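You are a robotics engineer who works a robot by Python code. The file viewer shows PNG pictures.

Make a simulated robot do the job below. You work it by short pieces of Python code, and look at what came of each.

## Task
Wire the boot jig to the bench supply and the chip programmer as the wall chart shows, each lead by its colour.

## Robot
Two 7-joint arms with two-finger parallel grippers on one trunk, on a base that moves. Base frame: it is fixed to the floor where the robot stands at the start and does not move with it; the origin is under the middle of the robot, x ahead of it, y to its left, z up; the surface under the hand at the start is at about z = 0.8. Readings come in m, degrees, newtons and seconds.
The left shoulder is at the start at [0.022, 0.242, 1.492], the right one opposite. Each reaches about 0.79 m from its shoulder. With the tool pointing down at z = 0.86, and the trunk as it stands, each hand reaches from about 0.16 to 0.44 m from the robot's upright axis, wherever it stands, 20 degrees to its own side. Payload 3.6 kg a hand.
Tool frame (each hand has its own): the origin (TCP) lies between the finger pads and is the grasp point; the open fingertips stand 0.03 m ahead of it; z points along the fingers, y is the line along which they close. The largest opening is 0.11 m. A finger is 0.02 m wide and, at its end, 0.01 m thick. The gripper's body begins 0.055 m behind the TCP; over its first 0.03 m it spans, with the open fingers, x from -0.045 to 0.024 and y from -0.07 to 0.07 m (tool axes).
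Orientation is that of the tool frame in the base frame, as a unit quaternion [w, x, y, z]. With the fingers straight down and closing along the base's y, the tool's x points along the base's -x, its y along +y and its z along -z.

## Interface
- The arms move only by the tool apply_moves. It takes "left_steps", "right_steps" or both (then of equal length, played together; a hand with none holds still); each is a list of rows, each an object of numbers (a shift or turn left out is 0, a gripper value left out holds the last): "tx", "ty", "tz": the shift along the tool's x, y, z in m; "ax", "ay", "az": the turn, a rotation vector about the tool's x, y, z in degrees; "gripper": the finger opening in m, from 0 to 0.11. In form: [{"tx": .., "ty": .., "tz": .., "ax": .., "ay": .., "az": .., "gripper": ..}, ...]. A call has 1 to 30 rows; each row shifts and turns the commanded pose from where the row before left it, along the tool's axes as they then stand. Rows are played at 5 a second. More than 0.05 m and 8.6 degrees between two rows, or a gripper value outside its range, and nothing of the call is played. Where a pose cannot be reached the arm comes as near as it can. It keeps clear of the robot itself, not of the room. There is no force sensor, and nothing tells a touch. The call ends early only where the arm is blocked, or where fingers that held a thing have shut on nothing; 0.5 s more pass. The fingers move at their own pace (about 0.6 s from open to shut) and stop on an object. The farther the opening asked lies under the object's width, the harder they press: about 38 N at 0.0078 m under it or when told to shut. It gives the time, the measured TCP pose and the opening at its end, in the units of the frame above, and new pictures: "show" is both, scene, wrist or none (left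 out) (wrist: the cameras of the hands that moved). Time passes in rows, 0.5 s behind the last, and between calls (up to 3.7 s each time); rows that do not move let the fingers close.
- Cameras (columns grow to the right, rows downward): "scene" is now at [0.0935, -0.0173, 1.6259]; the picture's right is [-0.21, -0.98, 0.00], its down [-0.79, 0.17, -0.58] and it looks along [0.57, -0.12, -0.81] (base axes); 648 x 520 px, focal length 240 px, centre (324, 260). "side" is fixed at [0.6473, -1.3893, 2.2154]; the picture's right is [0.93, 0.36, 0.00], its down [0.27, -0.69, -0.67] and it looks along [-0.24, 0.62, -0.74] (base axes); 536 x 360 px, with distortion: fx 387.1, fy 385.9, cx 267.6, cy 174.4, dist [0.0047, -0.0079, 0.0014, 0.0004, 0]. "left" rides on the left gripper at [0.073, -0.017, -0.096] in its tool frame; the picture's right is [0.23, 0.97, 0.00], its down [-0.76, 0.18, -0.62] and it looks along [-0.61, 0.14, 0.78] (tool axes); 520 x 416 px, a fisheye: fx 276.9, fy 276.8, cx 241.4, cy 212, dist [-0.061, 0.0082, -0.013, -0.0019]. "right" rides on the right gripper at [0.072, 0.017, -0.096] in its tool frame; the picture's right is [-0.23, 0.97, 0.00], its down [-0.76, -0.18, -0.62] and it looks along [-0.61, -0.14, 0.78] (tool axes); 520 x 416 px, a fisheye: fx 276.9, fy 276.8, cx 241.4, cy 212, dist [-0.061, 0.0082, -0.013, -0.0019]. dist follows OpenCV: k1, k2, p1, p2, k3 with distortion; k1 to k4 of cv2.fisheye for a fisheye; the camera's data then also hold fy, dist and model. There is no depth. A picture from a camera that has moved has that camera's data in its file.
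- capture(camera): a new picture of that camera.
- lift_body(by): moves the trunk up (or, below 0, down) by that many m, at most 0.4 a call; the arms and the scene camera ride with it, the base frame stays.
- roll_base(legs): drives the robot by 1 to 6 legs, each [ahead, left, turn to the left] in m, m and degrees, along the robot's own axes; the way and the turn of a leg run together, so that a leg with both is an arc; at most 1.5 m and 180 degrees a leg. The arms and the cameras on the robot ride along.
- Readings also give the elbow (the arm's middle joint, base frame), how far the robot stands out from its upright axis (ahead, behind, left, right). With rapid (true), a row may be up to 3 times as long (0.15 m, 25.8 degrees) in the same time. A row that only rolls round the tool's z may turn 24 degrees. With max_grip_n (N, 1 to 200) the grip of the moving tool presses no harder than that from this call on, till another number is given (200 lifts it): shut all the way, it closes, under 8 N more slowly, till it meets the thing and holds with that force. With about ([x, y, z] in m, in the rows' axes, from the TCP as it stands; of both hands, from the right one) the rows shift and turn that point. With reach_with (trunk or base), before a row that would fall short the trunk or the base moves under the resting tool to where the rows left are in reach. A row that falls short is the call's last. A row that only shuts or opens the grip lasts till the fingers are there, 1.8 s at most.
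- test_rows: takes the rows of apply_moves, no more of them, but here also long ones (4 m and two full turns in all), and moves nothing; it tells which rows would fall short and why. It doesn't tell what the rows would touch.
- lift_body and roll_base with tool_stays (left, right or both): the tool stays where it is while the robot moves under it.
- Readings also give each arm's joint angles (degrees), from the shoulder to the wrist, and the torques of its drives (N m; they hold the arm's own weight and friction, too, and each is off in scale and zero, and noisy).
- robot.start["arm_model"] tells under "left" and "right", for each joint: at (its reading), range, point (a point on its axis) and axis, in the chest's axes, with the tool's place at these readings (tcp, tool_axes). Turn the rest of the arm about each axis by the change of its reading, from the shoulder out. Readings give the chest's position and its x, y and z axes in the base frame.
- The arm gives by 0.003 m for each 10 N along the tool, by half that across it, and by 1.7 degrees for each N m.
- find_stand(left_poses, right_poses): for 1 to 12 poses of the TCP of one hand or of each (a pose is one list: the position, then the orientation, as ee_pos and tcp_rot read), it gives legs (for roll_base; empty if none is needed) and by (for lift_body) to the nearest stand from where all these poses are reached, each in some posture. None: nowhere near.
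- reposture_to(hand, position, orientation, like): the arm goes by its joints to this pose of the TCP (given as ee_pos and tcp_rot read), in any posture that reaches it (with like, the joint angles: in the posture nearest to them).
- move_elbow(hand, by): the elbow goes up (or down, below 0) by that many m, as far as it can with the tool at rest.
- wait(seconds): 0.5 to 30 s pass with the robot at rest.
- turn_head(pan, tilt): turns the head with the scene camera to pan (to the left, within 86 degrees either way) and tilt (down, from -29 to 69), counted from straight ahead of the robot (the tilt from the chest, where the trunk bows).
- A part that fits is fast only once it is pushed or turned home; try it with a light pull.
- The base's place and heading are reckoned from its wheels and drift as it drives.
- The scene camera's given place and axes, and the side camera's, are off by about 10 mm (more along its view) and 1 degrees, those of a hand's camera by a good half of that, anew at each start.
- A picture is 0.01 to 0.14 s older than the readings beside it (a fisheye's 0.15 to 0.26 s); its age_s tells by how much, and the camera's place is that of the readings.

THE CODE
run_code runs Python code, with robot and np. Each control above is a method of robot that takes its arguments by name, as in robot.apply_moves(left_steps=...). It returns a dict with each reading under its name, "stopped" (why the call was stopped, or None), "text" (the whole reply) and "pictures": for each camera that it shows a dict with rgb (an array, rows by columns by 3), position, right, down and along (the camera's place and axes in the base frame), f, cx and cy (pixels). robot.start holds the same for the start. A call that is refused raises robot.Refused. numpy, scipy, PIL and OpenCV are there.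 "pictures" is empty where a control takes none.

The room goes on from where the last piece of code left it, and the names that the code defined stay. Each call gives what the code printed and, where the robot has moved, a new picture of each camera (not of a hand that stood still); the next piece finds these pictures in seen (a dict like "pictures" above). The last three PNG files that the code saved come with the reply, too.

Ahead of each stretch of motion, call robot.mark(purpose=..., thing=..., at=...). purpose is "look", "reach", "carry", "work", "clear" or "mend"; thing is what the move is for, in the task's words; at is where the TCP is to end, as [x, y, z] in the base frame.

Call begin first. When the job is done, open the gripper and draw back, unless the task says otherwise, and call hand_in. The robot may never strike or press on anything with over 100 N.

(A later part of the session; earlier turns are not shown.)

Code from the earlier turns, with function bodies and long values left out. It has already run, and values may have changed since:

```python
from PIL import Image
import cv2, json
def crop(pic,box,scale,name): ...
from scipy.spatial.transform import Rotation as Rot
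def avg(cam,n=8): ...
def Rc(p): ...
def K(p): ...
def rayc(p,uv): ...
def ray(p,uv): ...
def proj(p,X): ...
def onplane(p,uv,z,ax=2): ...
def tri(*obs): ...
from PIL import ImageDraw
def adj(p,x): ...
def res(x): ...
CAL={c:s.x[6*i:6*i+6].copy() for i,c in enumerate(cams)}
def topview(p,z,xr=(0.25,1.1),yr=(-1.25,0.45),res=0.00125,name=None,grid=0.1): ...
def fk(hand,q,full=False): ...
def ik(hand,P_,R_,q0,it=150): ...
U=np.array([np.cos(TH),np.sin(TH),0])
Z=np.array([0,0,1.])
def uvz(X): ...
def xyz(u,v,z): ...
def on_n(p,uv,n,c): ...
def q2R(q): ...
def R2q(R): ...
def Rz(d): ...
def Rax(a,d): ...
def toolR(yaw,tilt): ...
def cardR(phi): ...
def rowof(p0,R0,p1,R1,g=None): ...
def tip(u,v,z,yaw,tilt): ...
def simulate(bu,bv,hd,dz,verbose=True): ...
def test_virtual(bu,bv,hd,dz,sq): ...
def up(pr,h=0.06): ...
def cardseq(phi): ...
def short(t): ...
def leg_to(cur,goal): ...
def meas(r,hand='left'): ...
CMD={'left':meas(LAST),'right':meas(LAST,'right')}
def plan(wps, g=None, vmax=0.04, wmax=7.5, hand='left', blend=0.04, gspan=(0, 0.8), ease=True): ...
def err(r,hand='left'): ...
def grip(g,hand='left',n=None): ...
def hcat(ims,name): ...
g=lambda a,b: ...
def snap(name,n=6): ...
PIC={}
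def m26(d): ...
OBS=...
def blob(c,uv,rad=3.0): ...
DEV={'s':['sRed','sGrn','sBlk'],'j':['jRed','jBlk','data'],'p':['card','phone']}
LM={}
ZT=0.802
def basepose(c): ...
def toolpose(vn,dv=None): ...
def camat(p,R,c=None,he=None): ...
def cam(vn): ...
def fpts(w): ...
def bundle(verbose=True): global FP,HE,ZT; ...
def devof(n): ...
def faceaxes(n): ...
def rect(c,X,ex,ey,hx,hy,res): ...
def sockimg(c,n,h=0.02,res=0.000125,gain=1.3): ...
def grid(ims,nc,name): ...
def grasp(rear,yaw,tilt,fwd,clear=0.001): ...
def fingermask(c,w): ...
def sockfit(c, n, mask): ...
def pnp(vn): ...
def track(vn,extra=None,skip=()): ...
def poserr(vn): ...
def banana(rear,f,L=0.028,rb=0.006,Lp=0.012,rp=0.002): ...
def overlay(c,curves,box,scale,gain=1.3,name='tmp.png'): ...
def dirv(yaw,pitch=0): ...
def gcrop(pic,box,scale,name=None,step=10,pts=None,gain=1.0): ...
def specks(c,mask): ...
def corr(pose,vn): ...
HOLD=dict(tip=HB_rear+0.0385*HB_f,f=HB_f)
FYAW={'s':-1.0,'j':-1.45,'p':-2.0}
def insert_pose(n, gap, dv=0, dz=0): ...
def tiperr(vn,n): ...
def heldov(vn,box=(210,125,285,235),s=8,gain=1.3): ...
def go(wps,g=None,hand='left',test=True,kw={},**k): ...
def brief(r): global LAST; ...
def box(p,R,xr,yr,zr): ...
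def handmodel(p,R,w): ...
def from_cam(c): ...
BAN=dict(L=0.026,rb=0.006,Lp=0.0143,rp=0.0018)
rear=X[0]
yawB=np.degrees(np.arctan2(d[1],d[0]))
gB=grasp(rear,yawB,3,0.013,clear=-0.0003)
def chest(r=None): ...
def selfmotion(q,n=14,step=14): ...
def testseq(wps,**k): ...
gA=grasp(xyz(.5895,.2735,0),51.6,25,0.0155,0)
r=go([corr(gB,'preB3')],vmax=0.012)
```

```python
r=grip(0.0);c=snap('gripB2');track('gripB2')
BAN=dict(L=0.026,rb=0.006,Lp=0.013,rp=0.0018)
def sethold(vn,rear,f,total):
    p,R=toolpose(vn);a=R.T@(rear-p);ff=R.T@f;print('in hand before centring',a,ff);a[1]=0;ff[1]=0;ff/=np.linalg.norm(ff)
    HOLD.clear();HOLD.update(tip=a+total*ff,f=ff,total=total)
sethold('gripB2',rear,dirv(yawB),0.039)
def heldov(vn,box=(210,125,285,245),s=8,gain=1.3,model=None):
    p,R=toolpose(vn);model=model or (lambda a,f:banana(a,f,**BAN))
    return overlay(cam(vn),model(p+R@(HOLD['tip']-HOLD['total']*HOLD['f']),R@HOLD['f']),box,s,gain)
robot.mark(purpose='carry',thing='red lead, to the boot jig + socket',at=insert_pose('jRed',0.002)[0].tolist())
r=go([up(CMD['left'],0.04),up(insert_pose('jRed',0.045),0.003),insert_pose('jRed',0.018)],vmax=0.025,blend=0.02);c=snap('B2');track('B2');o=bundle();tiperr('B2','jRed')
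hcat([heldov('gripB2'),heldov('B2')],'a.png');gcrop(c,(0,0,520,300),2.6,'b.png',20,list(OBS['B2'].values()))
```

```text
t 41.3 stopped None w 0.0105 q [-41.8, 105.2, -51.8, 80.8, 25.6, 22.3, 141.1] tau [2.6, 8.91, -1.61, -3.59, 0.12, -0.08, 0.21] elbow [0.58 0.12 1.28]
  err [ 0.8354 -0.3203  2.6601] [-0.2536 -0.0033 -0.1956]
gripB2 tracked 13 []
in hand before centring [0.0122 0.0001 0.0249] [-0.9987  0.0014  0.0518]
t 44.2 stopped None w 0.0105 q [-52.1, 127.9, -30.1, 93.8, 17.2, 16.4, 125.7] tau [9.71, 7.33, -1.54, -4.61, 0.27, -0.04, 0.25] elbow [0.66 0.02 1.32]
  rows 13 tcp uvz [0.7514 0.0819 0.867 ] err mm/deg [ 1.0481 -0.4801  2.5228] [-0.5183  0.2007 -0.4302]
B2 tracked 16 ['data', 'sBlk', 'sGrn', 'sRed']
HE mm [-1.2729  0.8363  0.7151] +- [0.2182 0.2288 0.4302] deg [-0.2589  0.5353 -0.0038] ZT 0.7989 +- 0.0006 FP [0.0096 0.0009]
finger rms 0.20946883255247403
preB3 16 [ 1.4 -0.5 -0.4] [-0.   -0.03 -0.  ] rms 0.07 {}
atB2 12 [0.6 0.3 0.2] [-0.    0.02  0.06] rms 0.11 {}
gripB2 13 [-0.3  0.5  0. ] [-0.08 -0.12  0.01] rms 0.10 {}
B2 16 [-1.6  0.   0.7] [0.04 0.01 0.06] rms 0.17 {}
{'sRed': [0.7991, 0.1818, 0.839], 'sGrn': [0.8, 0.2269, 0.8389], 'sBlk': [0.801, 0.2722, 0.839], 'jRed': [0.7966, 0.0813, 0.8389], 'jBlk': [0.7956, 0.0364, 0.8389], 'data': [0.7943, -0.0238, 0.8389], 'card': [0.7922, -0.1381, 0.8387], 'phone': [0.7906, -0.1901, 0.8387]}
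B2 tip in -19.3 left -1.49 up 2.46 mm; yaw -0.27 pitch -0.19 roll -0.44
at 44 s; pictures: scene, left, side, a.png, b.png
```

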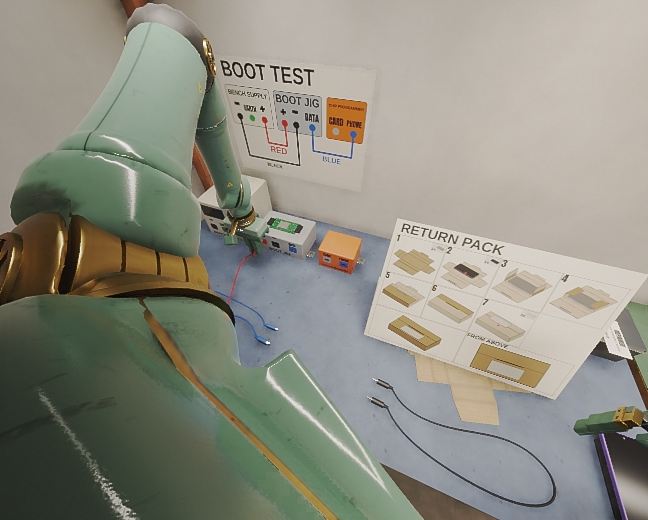

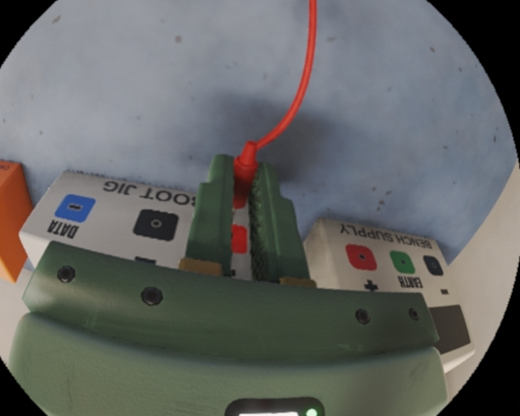

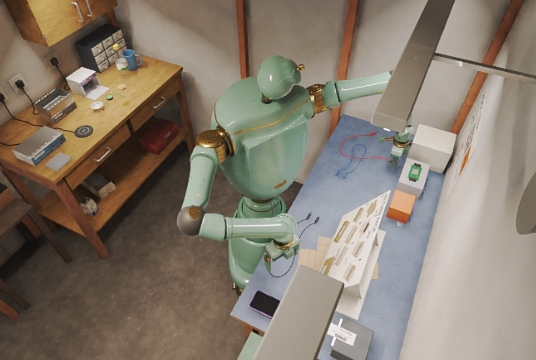

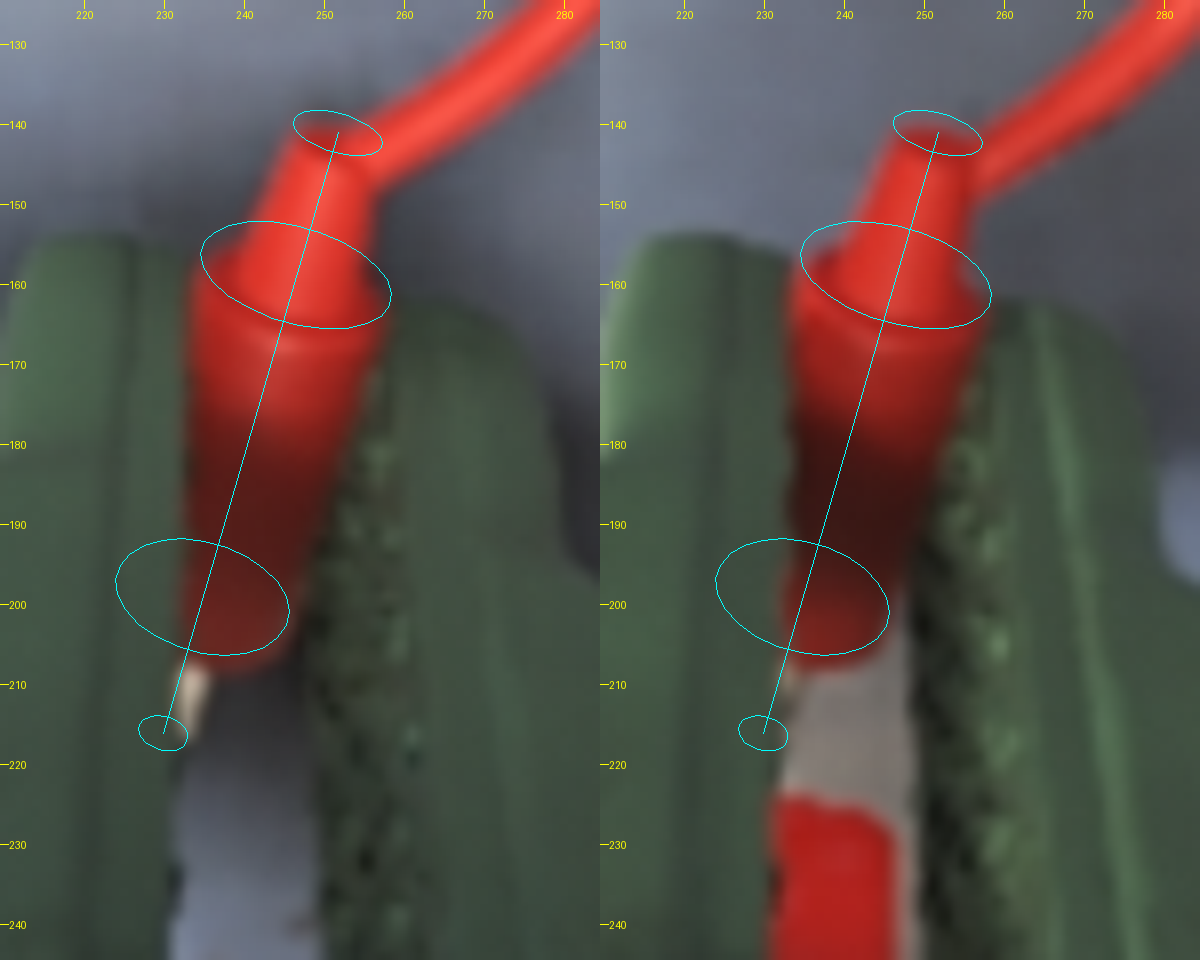

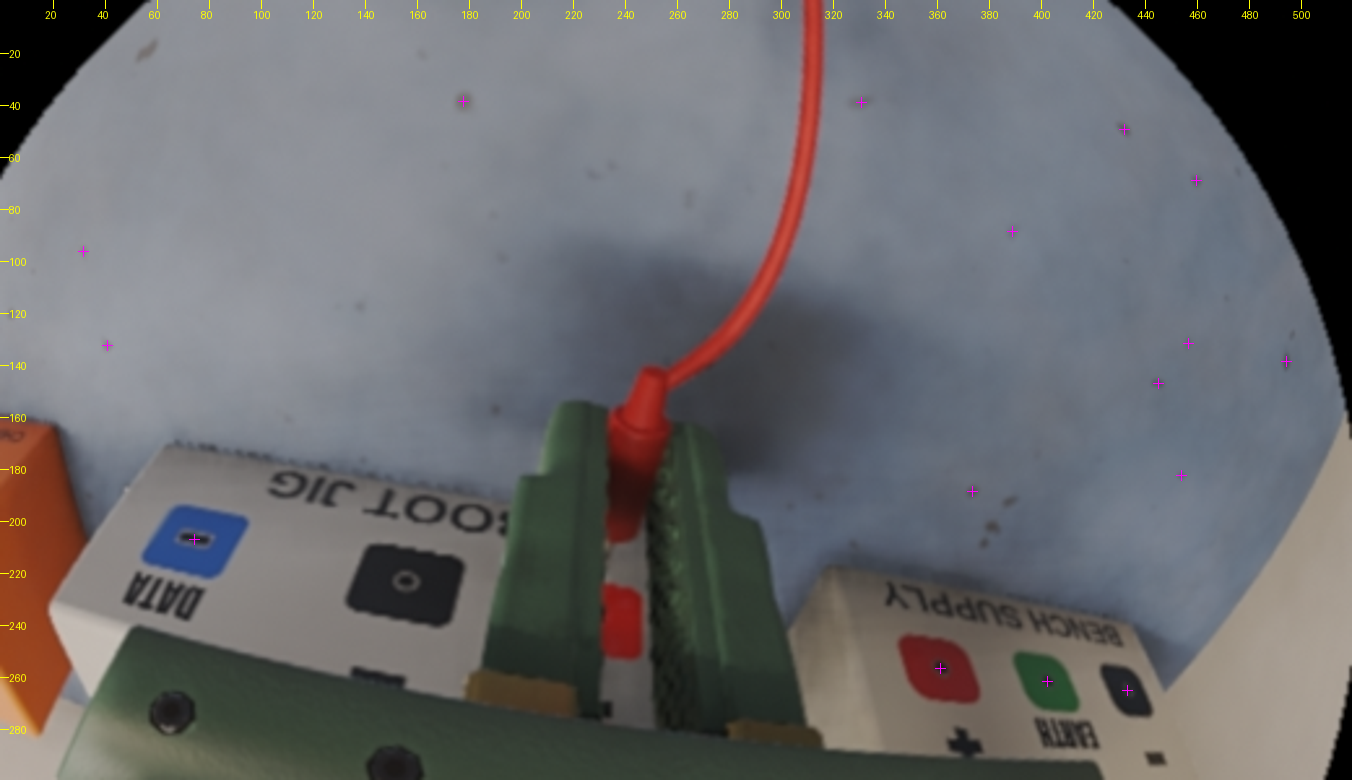

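```python
import matplotlib
matplotlib.use('Agg')
import matplotlib.pyplot as plt
```

```text
Traceback (most recent call last):
  File "code35", line 2, in <module>
    import matplotlib
ModuleNotFoundError: No module named 'matplotlib'
at 44 s; pictures: none, as the robot has not moved
```

```python
def plugrect(vn,rear,f,res=0.0001,mid=0.015,hx=0.031,hy=0.009):
    a=np.cross(Z,f);a/=np.linalg.norm(a);return rect(cam(vn),rear+mid*f,f,-a,hx,hy,res)
def heldaxis(vn):
    p,R=toolpose(vn);return p+R@(HOLD['tip']-HOLD['total']*HOLD['f']),R@HOLD['f']
def toim(a,gain=1.4): return Image.fromarray(np.clip(a*gain,0,255).astype(np.uint8))
def ticks(im,mid=0.015,hx=0.031,res=0.00005):
    d=ImageDraw.Draw(im)
    for s in range(-15,46,5):
        x=(s*1e-3-mid+hx)/res;d.line([(x,0),(x,10)],fill=(255,255,0));d.text((x+2,8),str(s),fill=(255,255,0));d.line([(x-3,im.height/2),(x+3,im.height/2)],fill=(0,255,255));d.line([(x,im.height/2-3),(x,im.height/2+3)],fill=(0,255,255))
    return im
sethold('gripB2',rear,dirv(yawB),0.039)
for v in ('preB3','atB2','gripB2'):print(v,uvz(toolpose(v)[0]))
items=[('preB3',rear,dirv(yawB)),('atB2',rear,dirv(yawB)),('gripB2',*heldaxis('gripB2')),('B2',*heldaxis('B2'))]
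grid([ticks(toim(plugrect(*it,res=0.00005))) for it in items],1,'a.png')
def cross(s,y,lo,hi):
    m=(s>=lo)&(s<=hi);y=y[m];a,b=y[:4].mean(0),y[-4:].mean(0);t=(y-a)@(b-a)/((b-a)@(b-a));return hi-t.mean()*(hi-lo)
for it in items:
    A=plugrect(*it);s=np.arange(A.shape[1])*0.1-16;t=np.arange(A.shape[0])*0.1-9
    band=lambda a,b:A[(t>=a)&(t<=b)].mean(0);col=lambda a,b:A[:,(s>=a)&(s<=b)].mean(1)
    g=band(-1.5,1.5)[:,1];m=(s>2)&(s<7);gg=np.gradient(cv2.GaussianBlur(g,(0,0),2).ravel())
    l,r_=cross(s=t,y=col(-6,-4),lo=-6,hi=-1.7),cross(s=t,y=col(-6,-4),lo=1.7,hi=6)
    print(it[0],'tail %.2f'%cross(s,band(0,1.2),-13.2,-9.2),'shoulder %.2f'%s[m][gg[m].argmax()],'front %.2f'%cross(s,band(-4,-2.5),27.5,34),'cone centre %.2f width %.2f'%((l+r_)/2,r_-l))
print(sockfit(cam('B2'),'jBlk',PIC['B2']['mask']))
grid([sockimg(cam('B2'),n,res=0.0001) for n in ('jRed','jBlk','data')],3,'b.png')
```

```text
in hand before centring [ 0.0121 -0.      0.0248] [-0.9987  0.0015  0.0518]
preB3 [0.6365 0.2522 0.8489]
atB2 [0.6351 0.2533 0.8304]
gripB2 [0.6359 0.2522 0.8304]
preB3 tail -10.90 shoulder 2.80 front 30.05 cone centre -0.55 width 6.62
atB2 tail -11.17 shoulder 3.30 front 30.83 cone centre -0.52 width 6.58
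gripB2 tail -10.66 shoulder 4.30 front 32.13 cone centre -0.04 width 6.30
B2 tail -10.47 shoulder 4.30 front 31.70 cone centre -0.09 width 6.35
(None, {'r': np.float64(0.0002049404144287125), 'b': np.float64(-0.0001530248641967765), 't': np.float64(0.00019550724029541132)})
at 44 s; pictures: a.png, b.png
```

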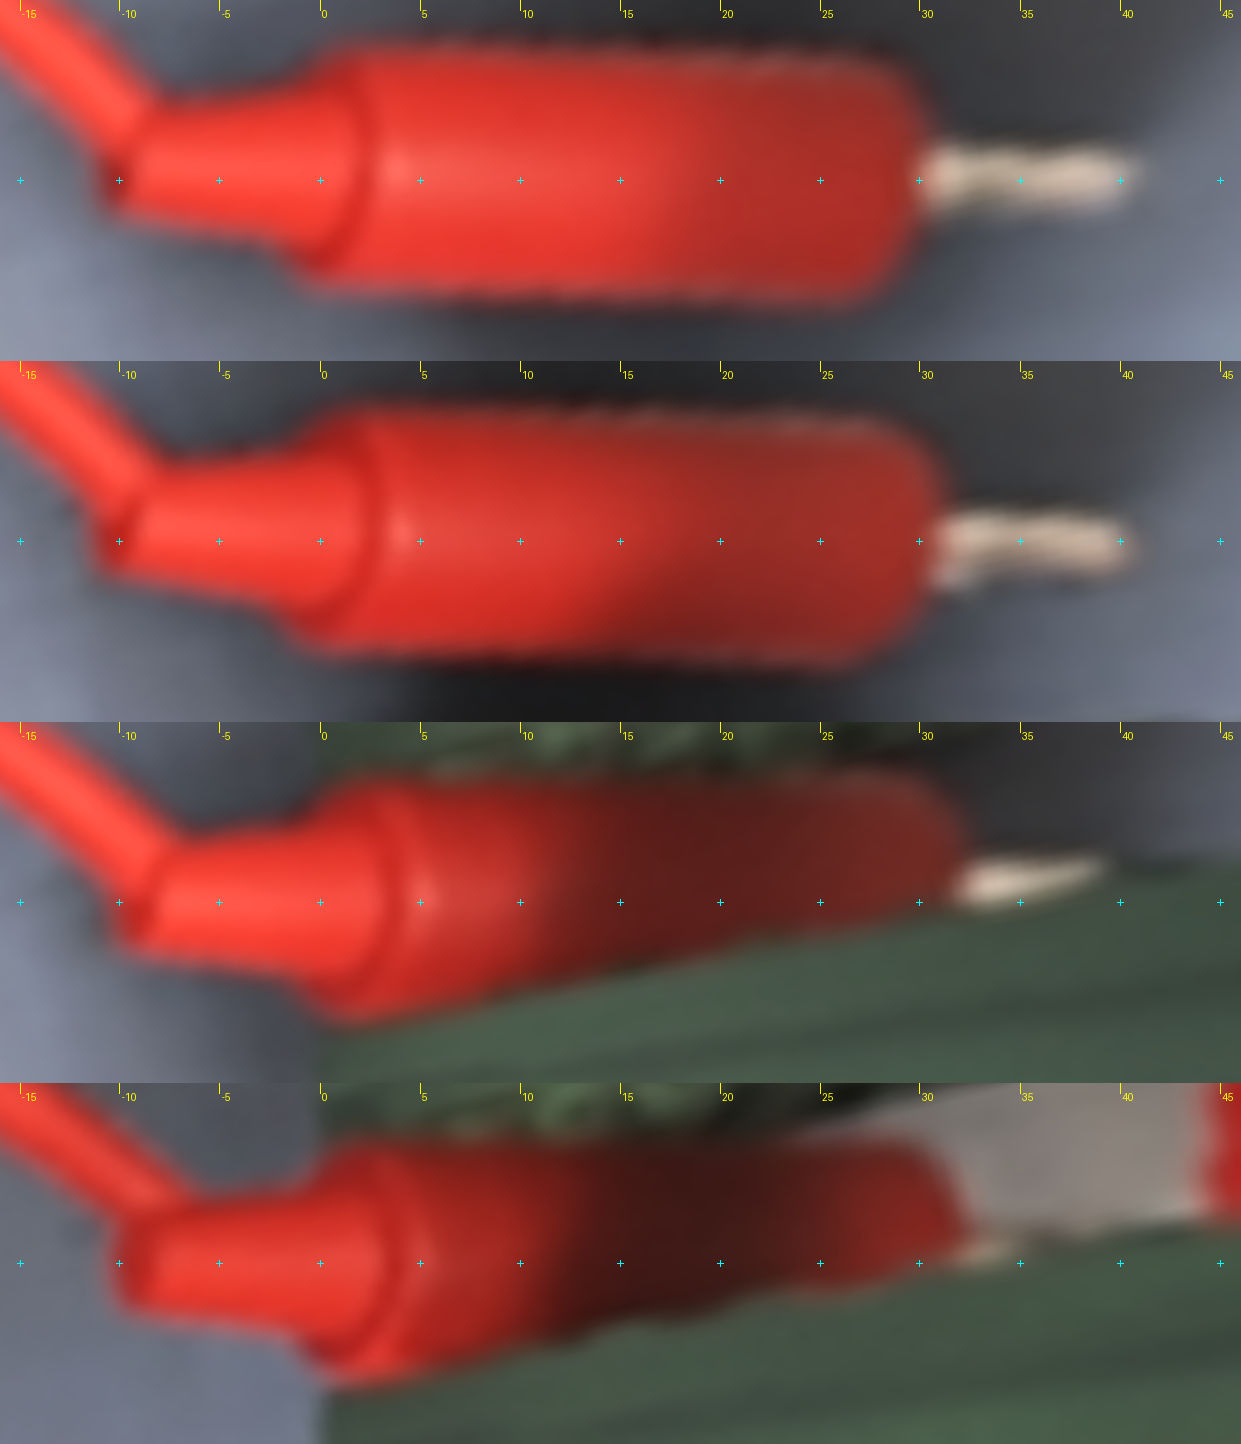

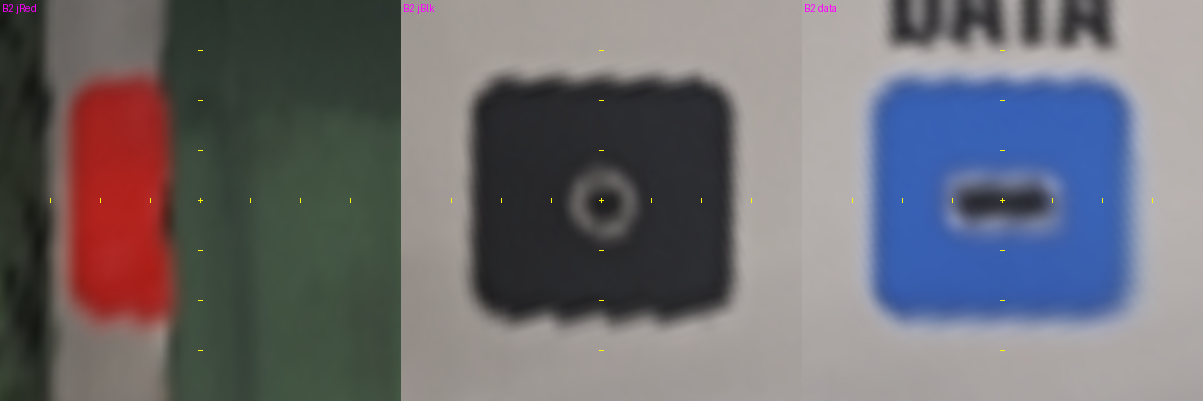

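```python
HOLD['tip']=HOLD['tip']+0.0007*HOLD['f']+0.0005*np.cross(HOLD['f'],[0,1,0]);tiperr('B2','jRed')
r=go([corr(insert_pose('jRed',0.0035),'B2')],vmax=0.01);c=snap('B3');track('B3');tiperr('B3','jRed')
hcat([heldov('B2'),heldov('B3')],'a.png');grid([sockimg(cam('B3'),n,res=0.0001) for n in ('jRed','jBlk','data')],3,'b.png')
```

```text
B2 tip in -18.5 left -1.49 up 3.07 mm; yaw -0.27 pitch -0.19 roll -0.44
t 45.4 stopped None w 0.0105 q [-55.7, 129.0, -27.9, 90.3, 17.4, 18.2, 126.6] tau [9.58, 6.49, -1.43, -4.43, 0.2, -0.2, 0.18] elbow [0.66 0.01 1.32]
  rows 4 tcp uvz [0.7648 0.0823 0.8618] err mm/deg [-0.5226 -0.8131  0.4835] [-0.3816  0.0766 -0.3423]
B3 tracked 20 ['data', 'sBlk', 'sGrn', 'sRed']
B3 tip in -2.6 left 0.23 up -1.22 mm; yaw -0.13 pitch 0.09 roll 0.14
at 45 s; pictures: scene, left, side, a.png, b.png
```

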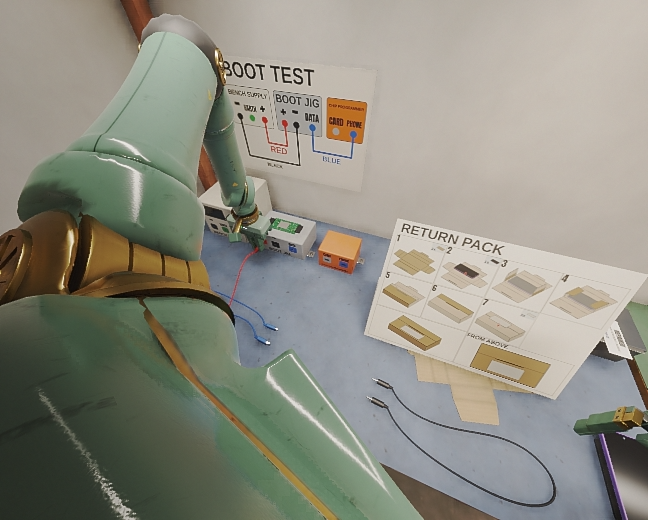

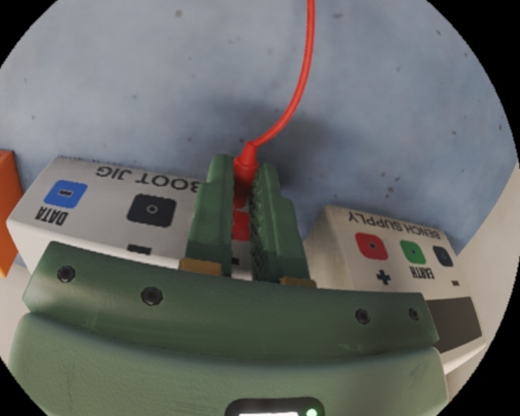

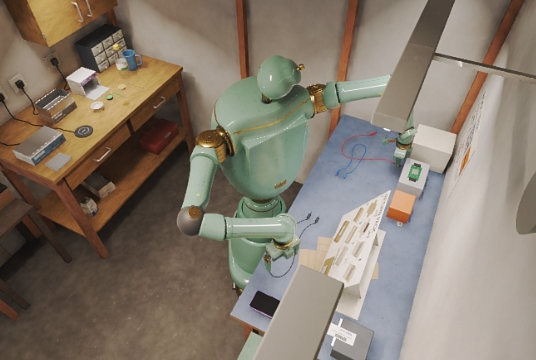

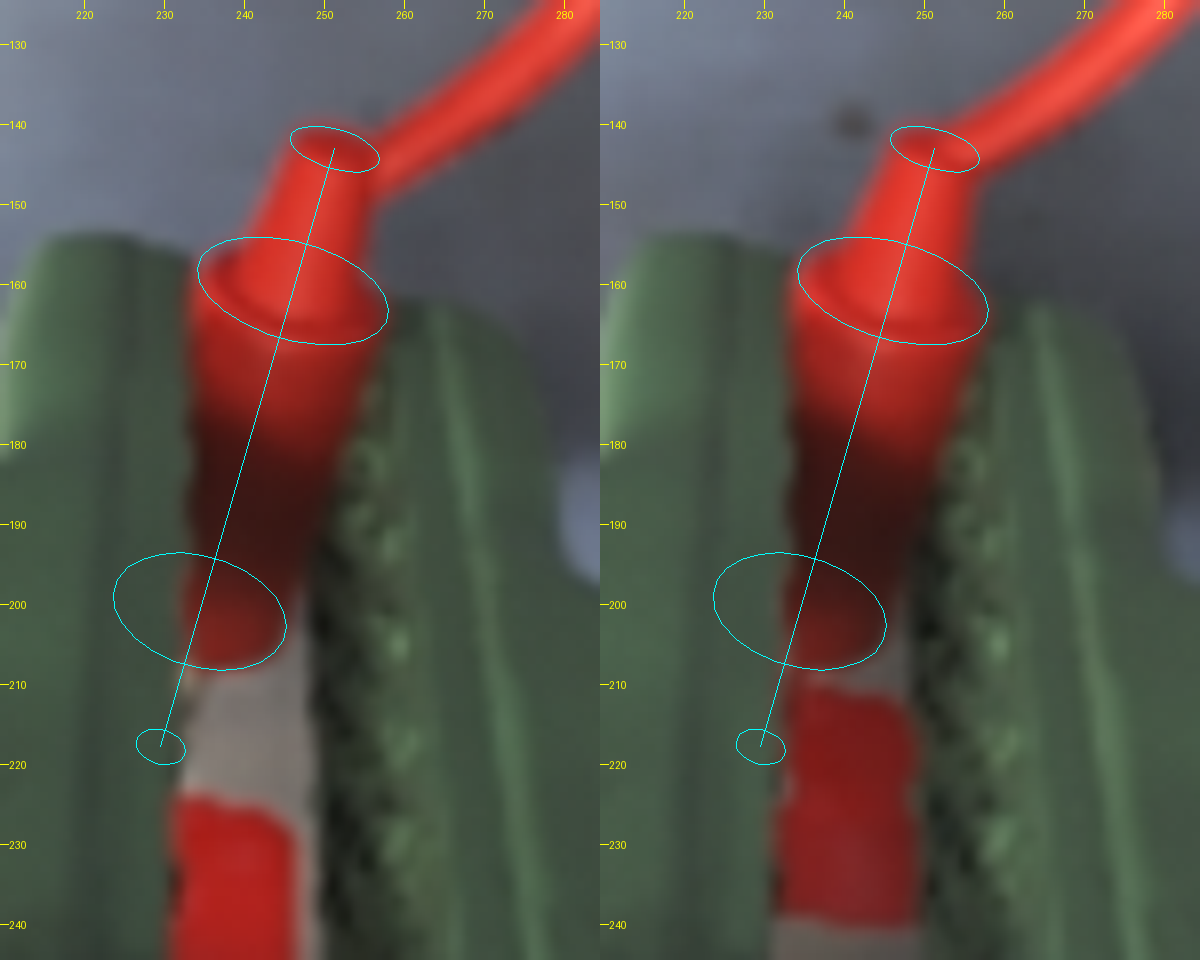

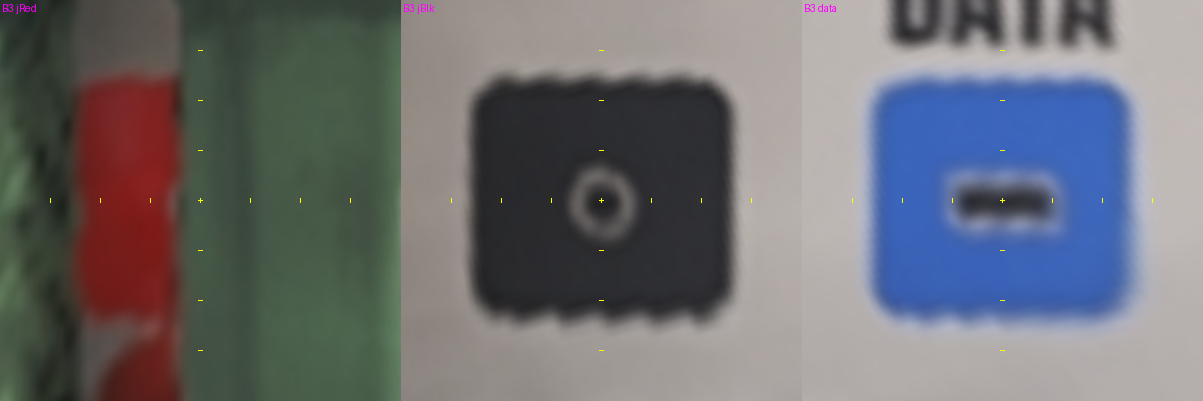

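```python
def nudge(n,fin,left=0,upz=0,base=None):
    b=base or CMD['left'];nin=dirv(FYAW[devof(n)]);return b[0]+1e-3*(fin*nin+left*np.cross(Z,nin)+upz*Z),b[1]
robot.mark(purpose='work',thing='red lead, into the boot jig + socket',at=insert_pose('jRed',-0.013)[0].tolist())
r=go([nudge('jRed',1.2,-0.1,1.1),nudge('jRed',7.5,-0.1,1.1)],vmax=0.003,blend=0.0005);c=snap('B4');track('B4');tiperr('B4','jRed')
hcat([heldov('B3'),heldov('B4')],'a.png')
```

```text
t 46.7 stopped None w 0.0105 q [-56.7, 129.6, -27.6, 88.6, 17.1, 20.1, 126.7] tau [10.3, 6.0, -1.1, -6.38, 0.37, -0.58, 0.3] elbow [0.66 0.01 1.32]
  rows 5 tcp uvz [0.7715 0.0812 0.8643] err mm/deg [-1.2966 -1.6533  1.8835] [-0.3858  0.3061 -0.4561]
B4 tracked 21 ['data', 'sBlk', 'sGrn', 'sRed']
B4 tip in 3.2 left 0.05 up -0.26 mm; yaw -0.25 pitch -0.05 roll 0.06
at 47 s; pictures: scene, left, side, a.png
```

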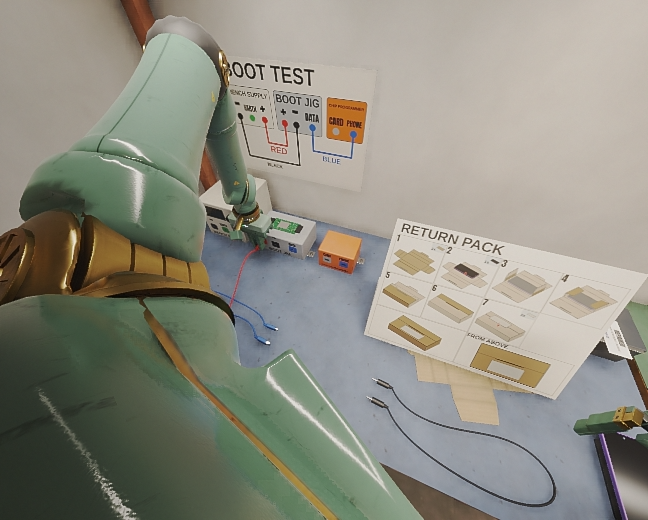

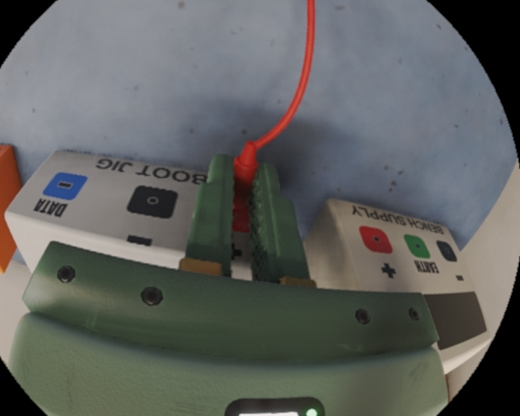

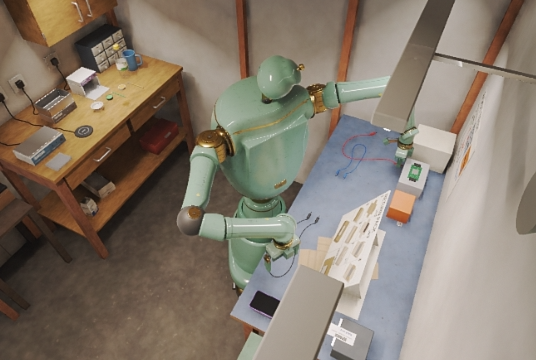

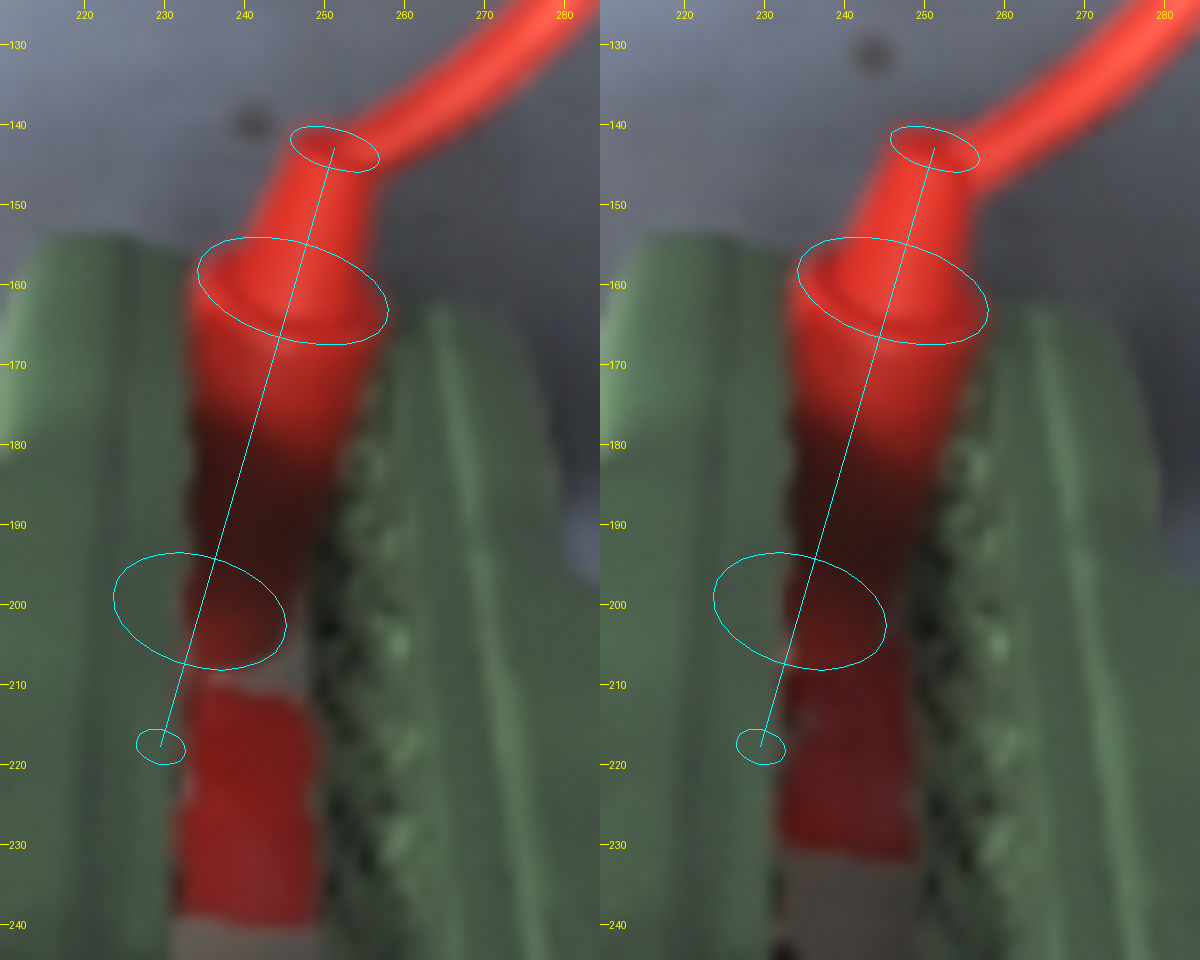

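```python
def force(vn,ref):
    out=[]
    r1,r0=PIC[vn]['r'],PIC[ref]['r'];pc,A=chest(r1);p,R,pts,axs=fk('left',r1['left_joint angles'],True);pt=p+0.025*R[:,2]
    J=np.cross(axs,pt-pts);dt=np.array(r1['left_joint torques'])-r0['left_joint torques'];w=1/np.array([.6,.6,.4,.4,.12,.12,.1])
    F=np.linalg.solve((J*w[:,None]).T@(J*w[:,None])+np.eye(3)/30**2,(J*w[:,None]).T@(dt*w));print('  push N (u,v,z)',np.round(uvz(A@F),1),'lag mm',np.round(uvz(poserr(vn)[0]-poserr(ref)[0])*1e3,1))
force('B4','B3')
r=go([nudge('jRed',5.5)],vmax=0.003);c=snap('B5');track('B5');tiperr('B5','jRed');force('B5','B3')
hcat([heldov('B4'),heldov('B5')],'a.png')
```

```text
push N (u,v,z) [ 3.3  0.8 -1.6] lag mm [-1.7  0.1 -0.1]
t 47.7 stopped None w 0.0105 q [-57.6, 130.2, -27.3, 87.4, 17.0, 21.5, 127.0] tau [12.08, 7.54, -0.18, -7.55, 0.39, -0.76, 0.26] elbow [0.66 0.   1.31]
  rows 4 tcp uvz [0.7747 0.0825 0.8637] err mm/deg [-3.5923 -0.236   1.2835] [-0.3933  0.5351 -0.4556]
B5 tracked 22 ['data', 'sBlk', 'sGrn', 'sRed']
B5 tip in 7.6 left 0.05 up -0.33 mm; yaw -0.18 pitch -0.22 roll 0.03
  push N (u,v,z) [ 5.5 -0.   2.1] lag mm [-2.7  0.1 -0.1]
at 48 s; pictures: scene, left, side, a.png
```

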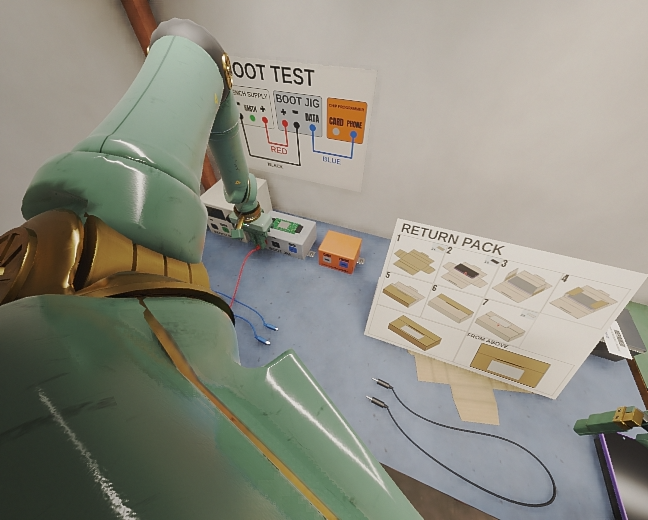

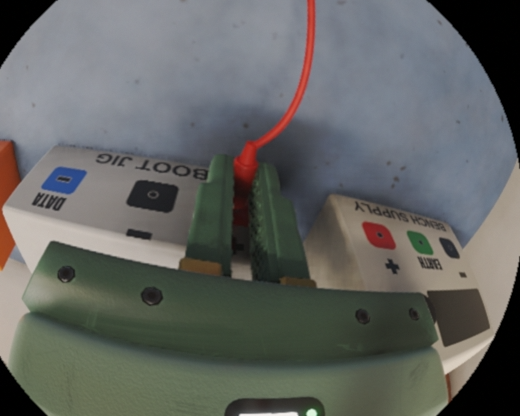

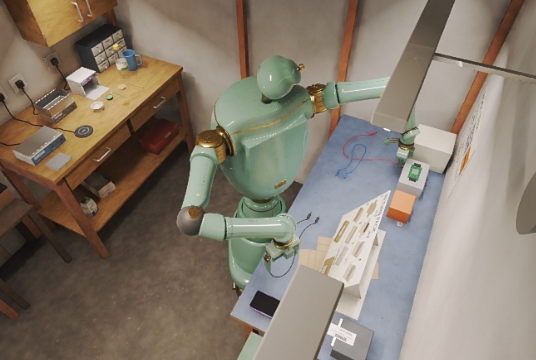

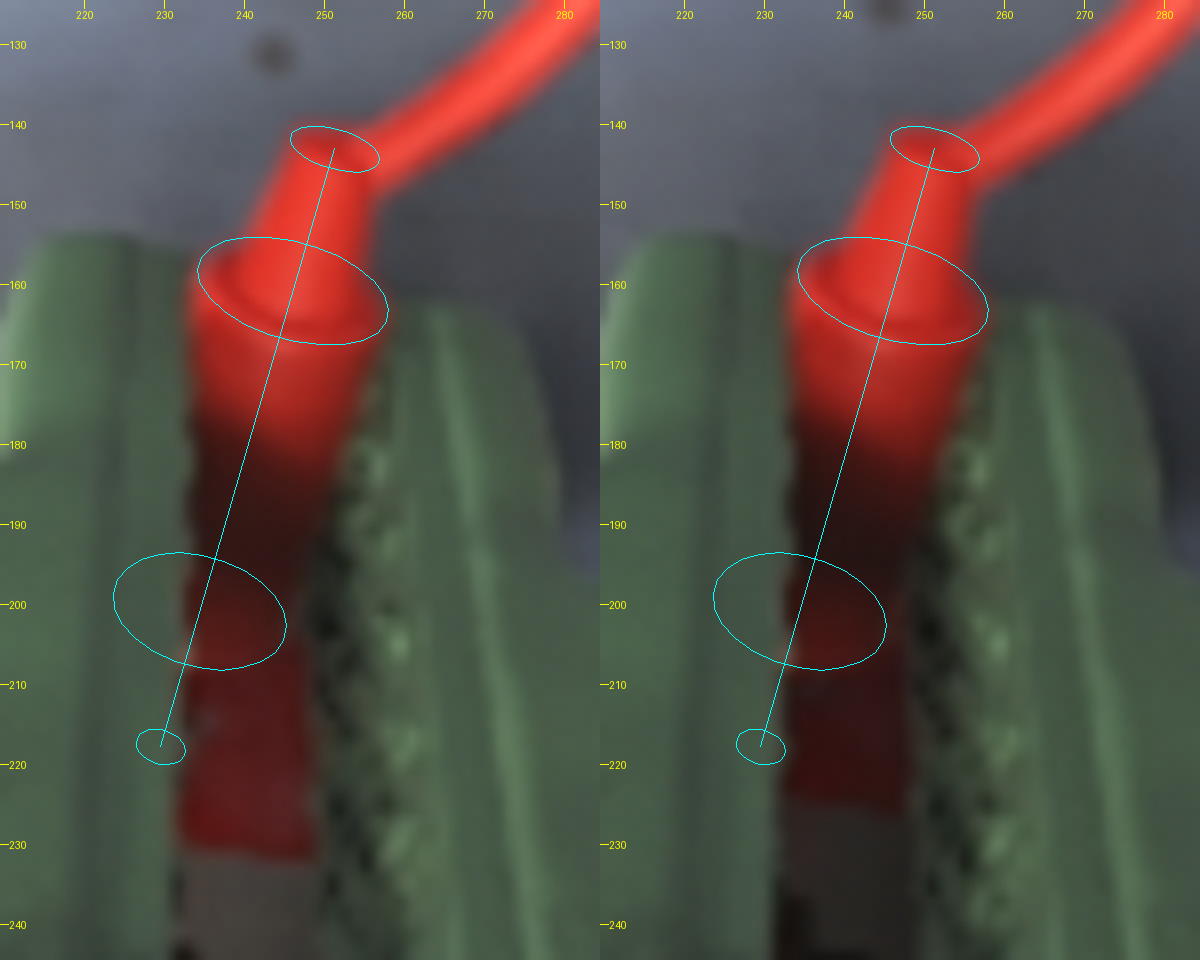

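```python
r=go([nudge('jRed',10.5)],vmax=0.003);c=snap('B6');track('B6');tiperr('B6','jRed');force('B6','B3')
hcat([heldov('B5'),heldov('B6')],'a.png')
```

```text
t 49.1 stopped None w 0.0105 q [-59.4, 130.9, -26.7, 85.0, 16.6, 24.3, 127.2] tau [15.32, 9.72, 0.19, -13.46, 0.89, -2.44, 0.26] elbow [0.67 0.   1.31]
  rows 6 tcp uvz [0.781  0.081  0.8637] err mm/deg [-7.7407 -1.4334  1.2835] [-0.6371  0.9858 -0.4609]
B6 tracked 21 ['data', 'sBlk', 'sGrn', 'sRed']
B6 tip in 13.4 left 0.08 up -0.39 mm; yaw -0.13 pitch -0.80 roll -0.17
  push N (u,v,z) [16.2  3.4  3.9] lag mm [-7.1  0.3  0.2]
at 49 s; pictures: scene, left, side, a.png
```

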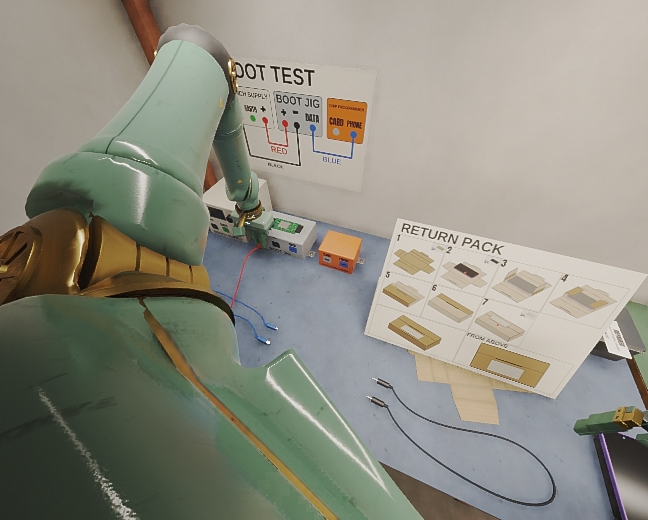

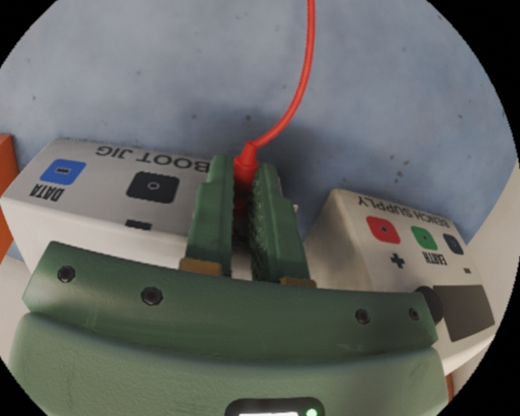

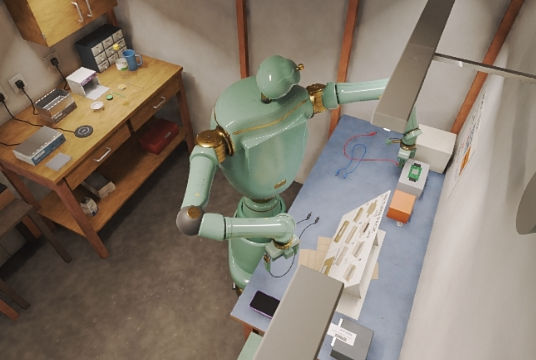

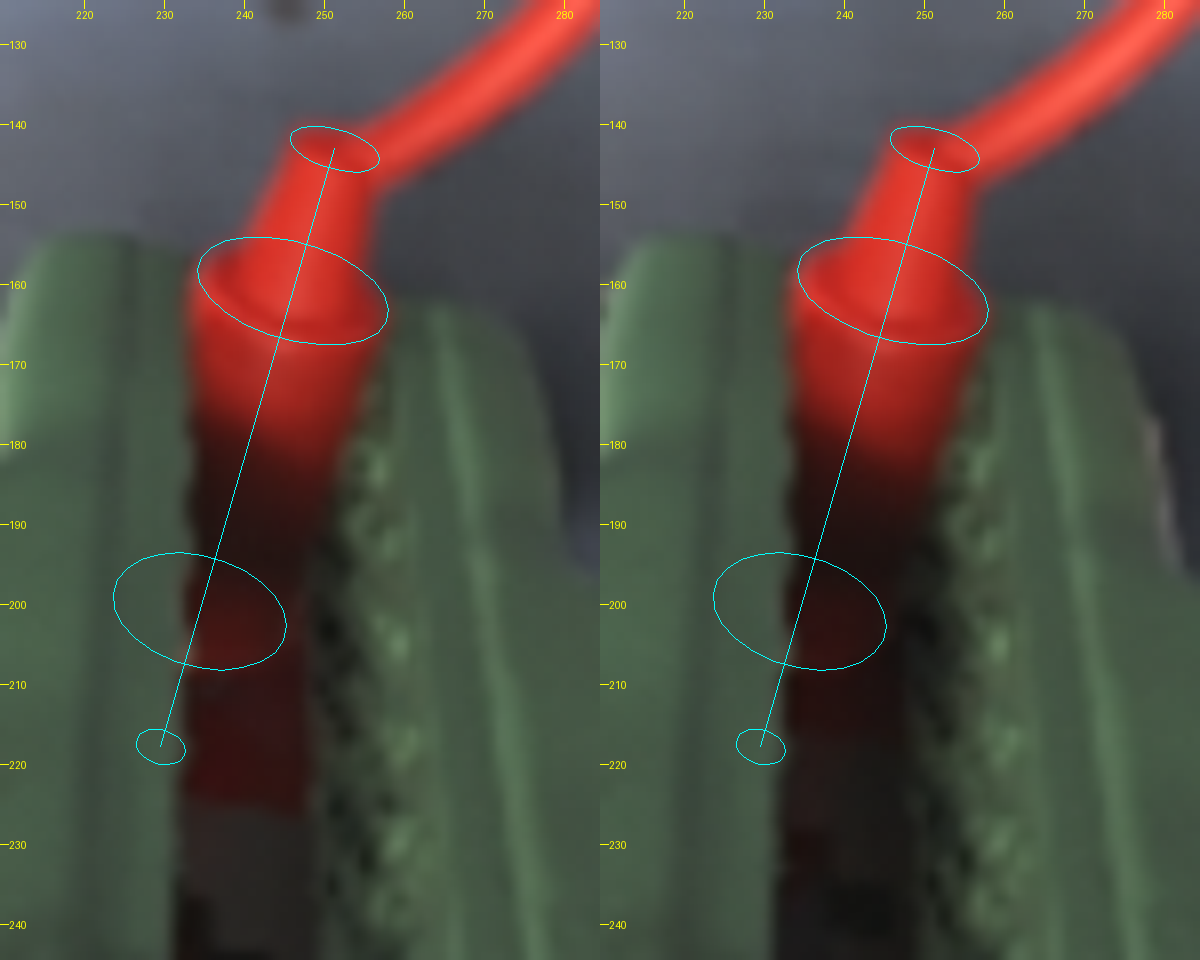

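```python
r=go([nudge('jRed',2.5)],vmax=0.004);c=snap('B7');track('B7');tiperr('B7','jRed');force('B7','B3')
lag=(poserr('B7')[0]-poserr('B3')[0])@dirv(FYAW['j'])*1e3
r=go([nudge('jRed',lag-2.5)],vmax=0.004);c=snap('B8');track('B8');tiperr('B8','jRed');force('B8','B3')
```

```text
t 49.6 stopped None w 0.0105 q [-59.7, 131.0, -26.7, 84.7, 16.5, 24.7, 127.3] tau [16.42, 10.2, 1.42, -14.46, 1.06, -2.47, 0.26] elbow [0.67 0.   1.31]
  rows 2 tcp uvz [0.7811 0.081  0.8637] err mm/deg [-10.1403  -1.3616   1.2835] [-0.6446  1.2149 -0.4604]
B7 tracked 21 ['data', 'sBlk', 'sGrn', 'sRed']
B7 tip in 13.4 left 0.06 up -0.46 mm; yaw -0.14 pitch -0.96 roll -0.17
  push N (u,v,z) [18.5  2.   3.8] lag mm [-9.5  0.3  0.2]
t 50.8 stopped None w 0.0105 q [-57.9, 130.3, -27.0, 87.0, 17.4, 21.2, 127.0] tau [9.91, 5.0, -0.88, -2.82, 0.21, 0.52, 0.06] elbow [0.67 0.01 1.32]
  rows 5 tcp uvz [0.7806 0.0808 0.8632] err mm/deg [ 1.3168 -1.9168  0.7835] [-0.0312 -0.0263 -0.4474]
B8 tracked 23 ['data', 'sBlk', 'sGrn', 'sRed']
B8 tip in 13.4 left 0.02 up -0.25 mm; yaw -0.17 pitch 0.20 roll 0.30
  push N (u,v,z) [-3.  -2.5  0.5] lag mm [ 1.9 -0.2 -0.2]
at 51 s; pictures: scene, side
```

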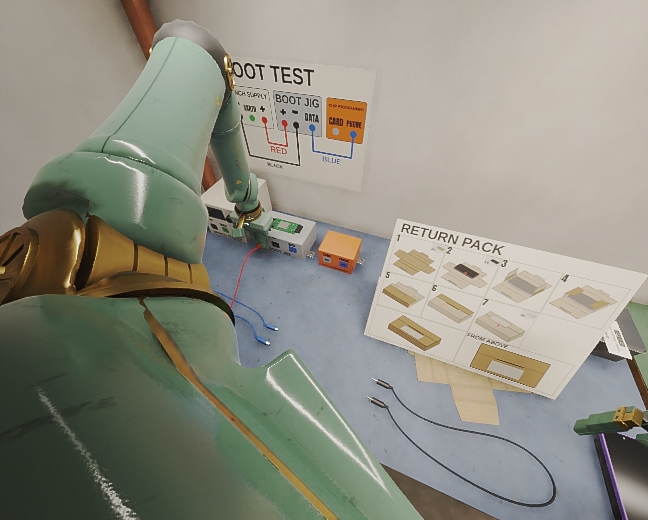

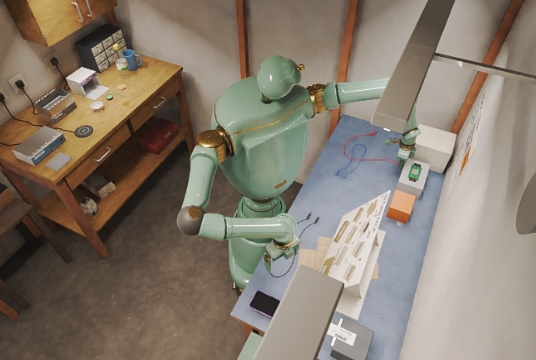

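```python
sd=adj(avg('side',8),CAL['side'])
gcrop(sd,(325,110,425,185),12,'a.png',10,proj(sd,[xyz(.5895,.2735,.805),xyz(.6063,.2951,.805)]))
def insert_pose(n,gap,dv=0,dz=0,roll=None):
    roll=HOLD.get('roll',0) if roll is None else roll
    nin=dirv(FYAW[devof(n)]);a=np.cross(Z,nin);f=HOLD['f'];y=HOLD.get('y',np.array([0,1.,0]));y=y-(y@f)*f;y/=np.linalg.norm(y)
    R=Rax(nin,roll)@np.c_[nin,a,Z]@np.c_[f,y,np.cross(f,y)].T
    return LM[n]-gap*nin+dv*a+dz*Z-R@HOLD['tip'],R
rearA=xyz(.5895,.2735,ZT+.006);gA=grasp(rearA,51.6,6.5,0.0085,0.0003)
HOLD.clear();HOLD.update(f=gA[1].T@dirv(51.6),tip=gA[1].T@(rearA+0.039*dirv(51.6)-gA[0]),total=0.039,roll=42)
print(uvz(insert_pose('sRed',0)[1][:,2]))
out=(CMD['left'][0]+0.025*Z-0.012*U,CMD['left'][1])
w=[out,tip(.70,.11,.87,10,5),up(gA,0.03),gA,up(gA,0.04),insert_pose('sRed',0.06),insert_pose('sRed',0.02),insert_pose('sRed',-0.022)]
print(testseq(w))
for n in DEV: l=DEV[n];d=uvz(LM[l[0]]-LM[l[-1]]);print(n,-np.degrees(np.arctan(d[0]/d[1])))
```

```text
[ 0.1248  0.6628 -0.7384]
every row is in reach
s -1.2210542138265712
j -1.2766523847493523
p -1.7317550573725293
at 51 s; pictures: scene, side, a.png
```

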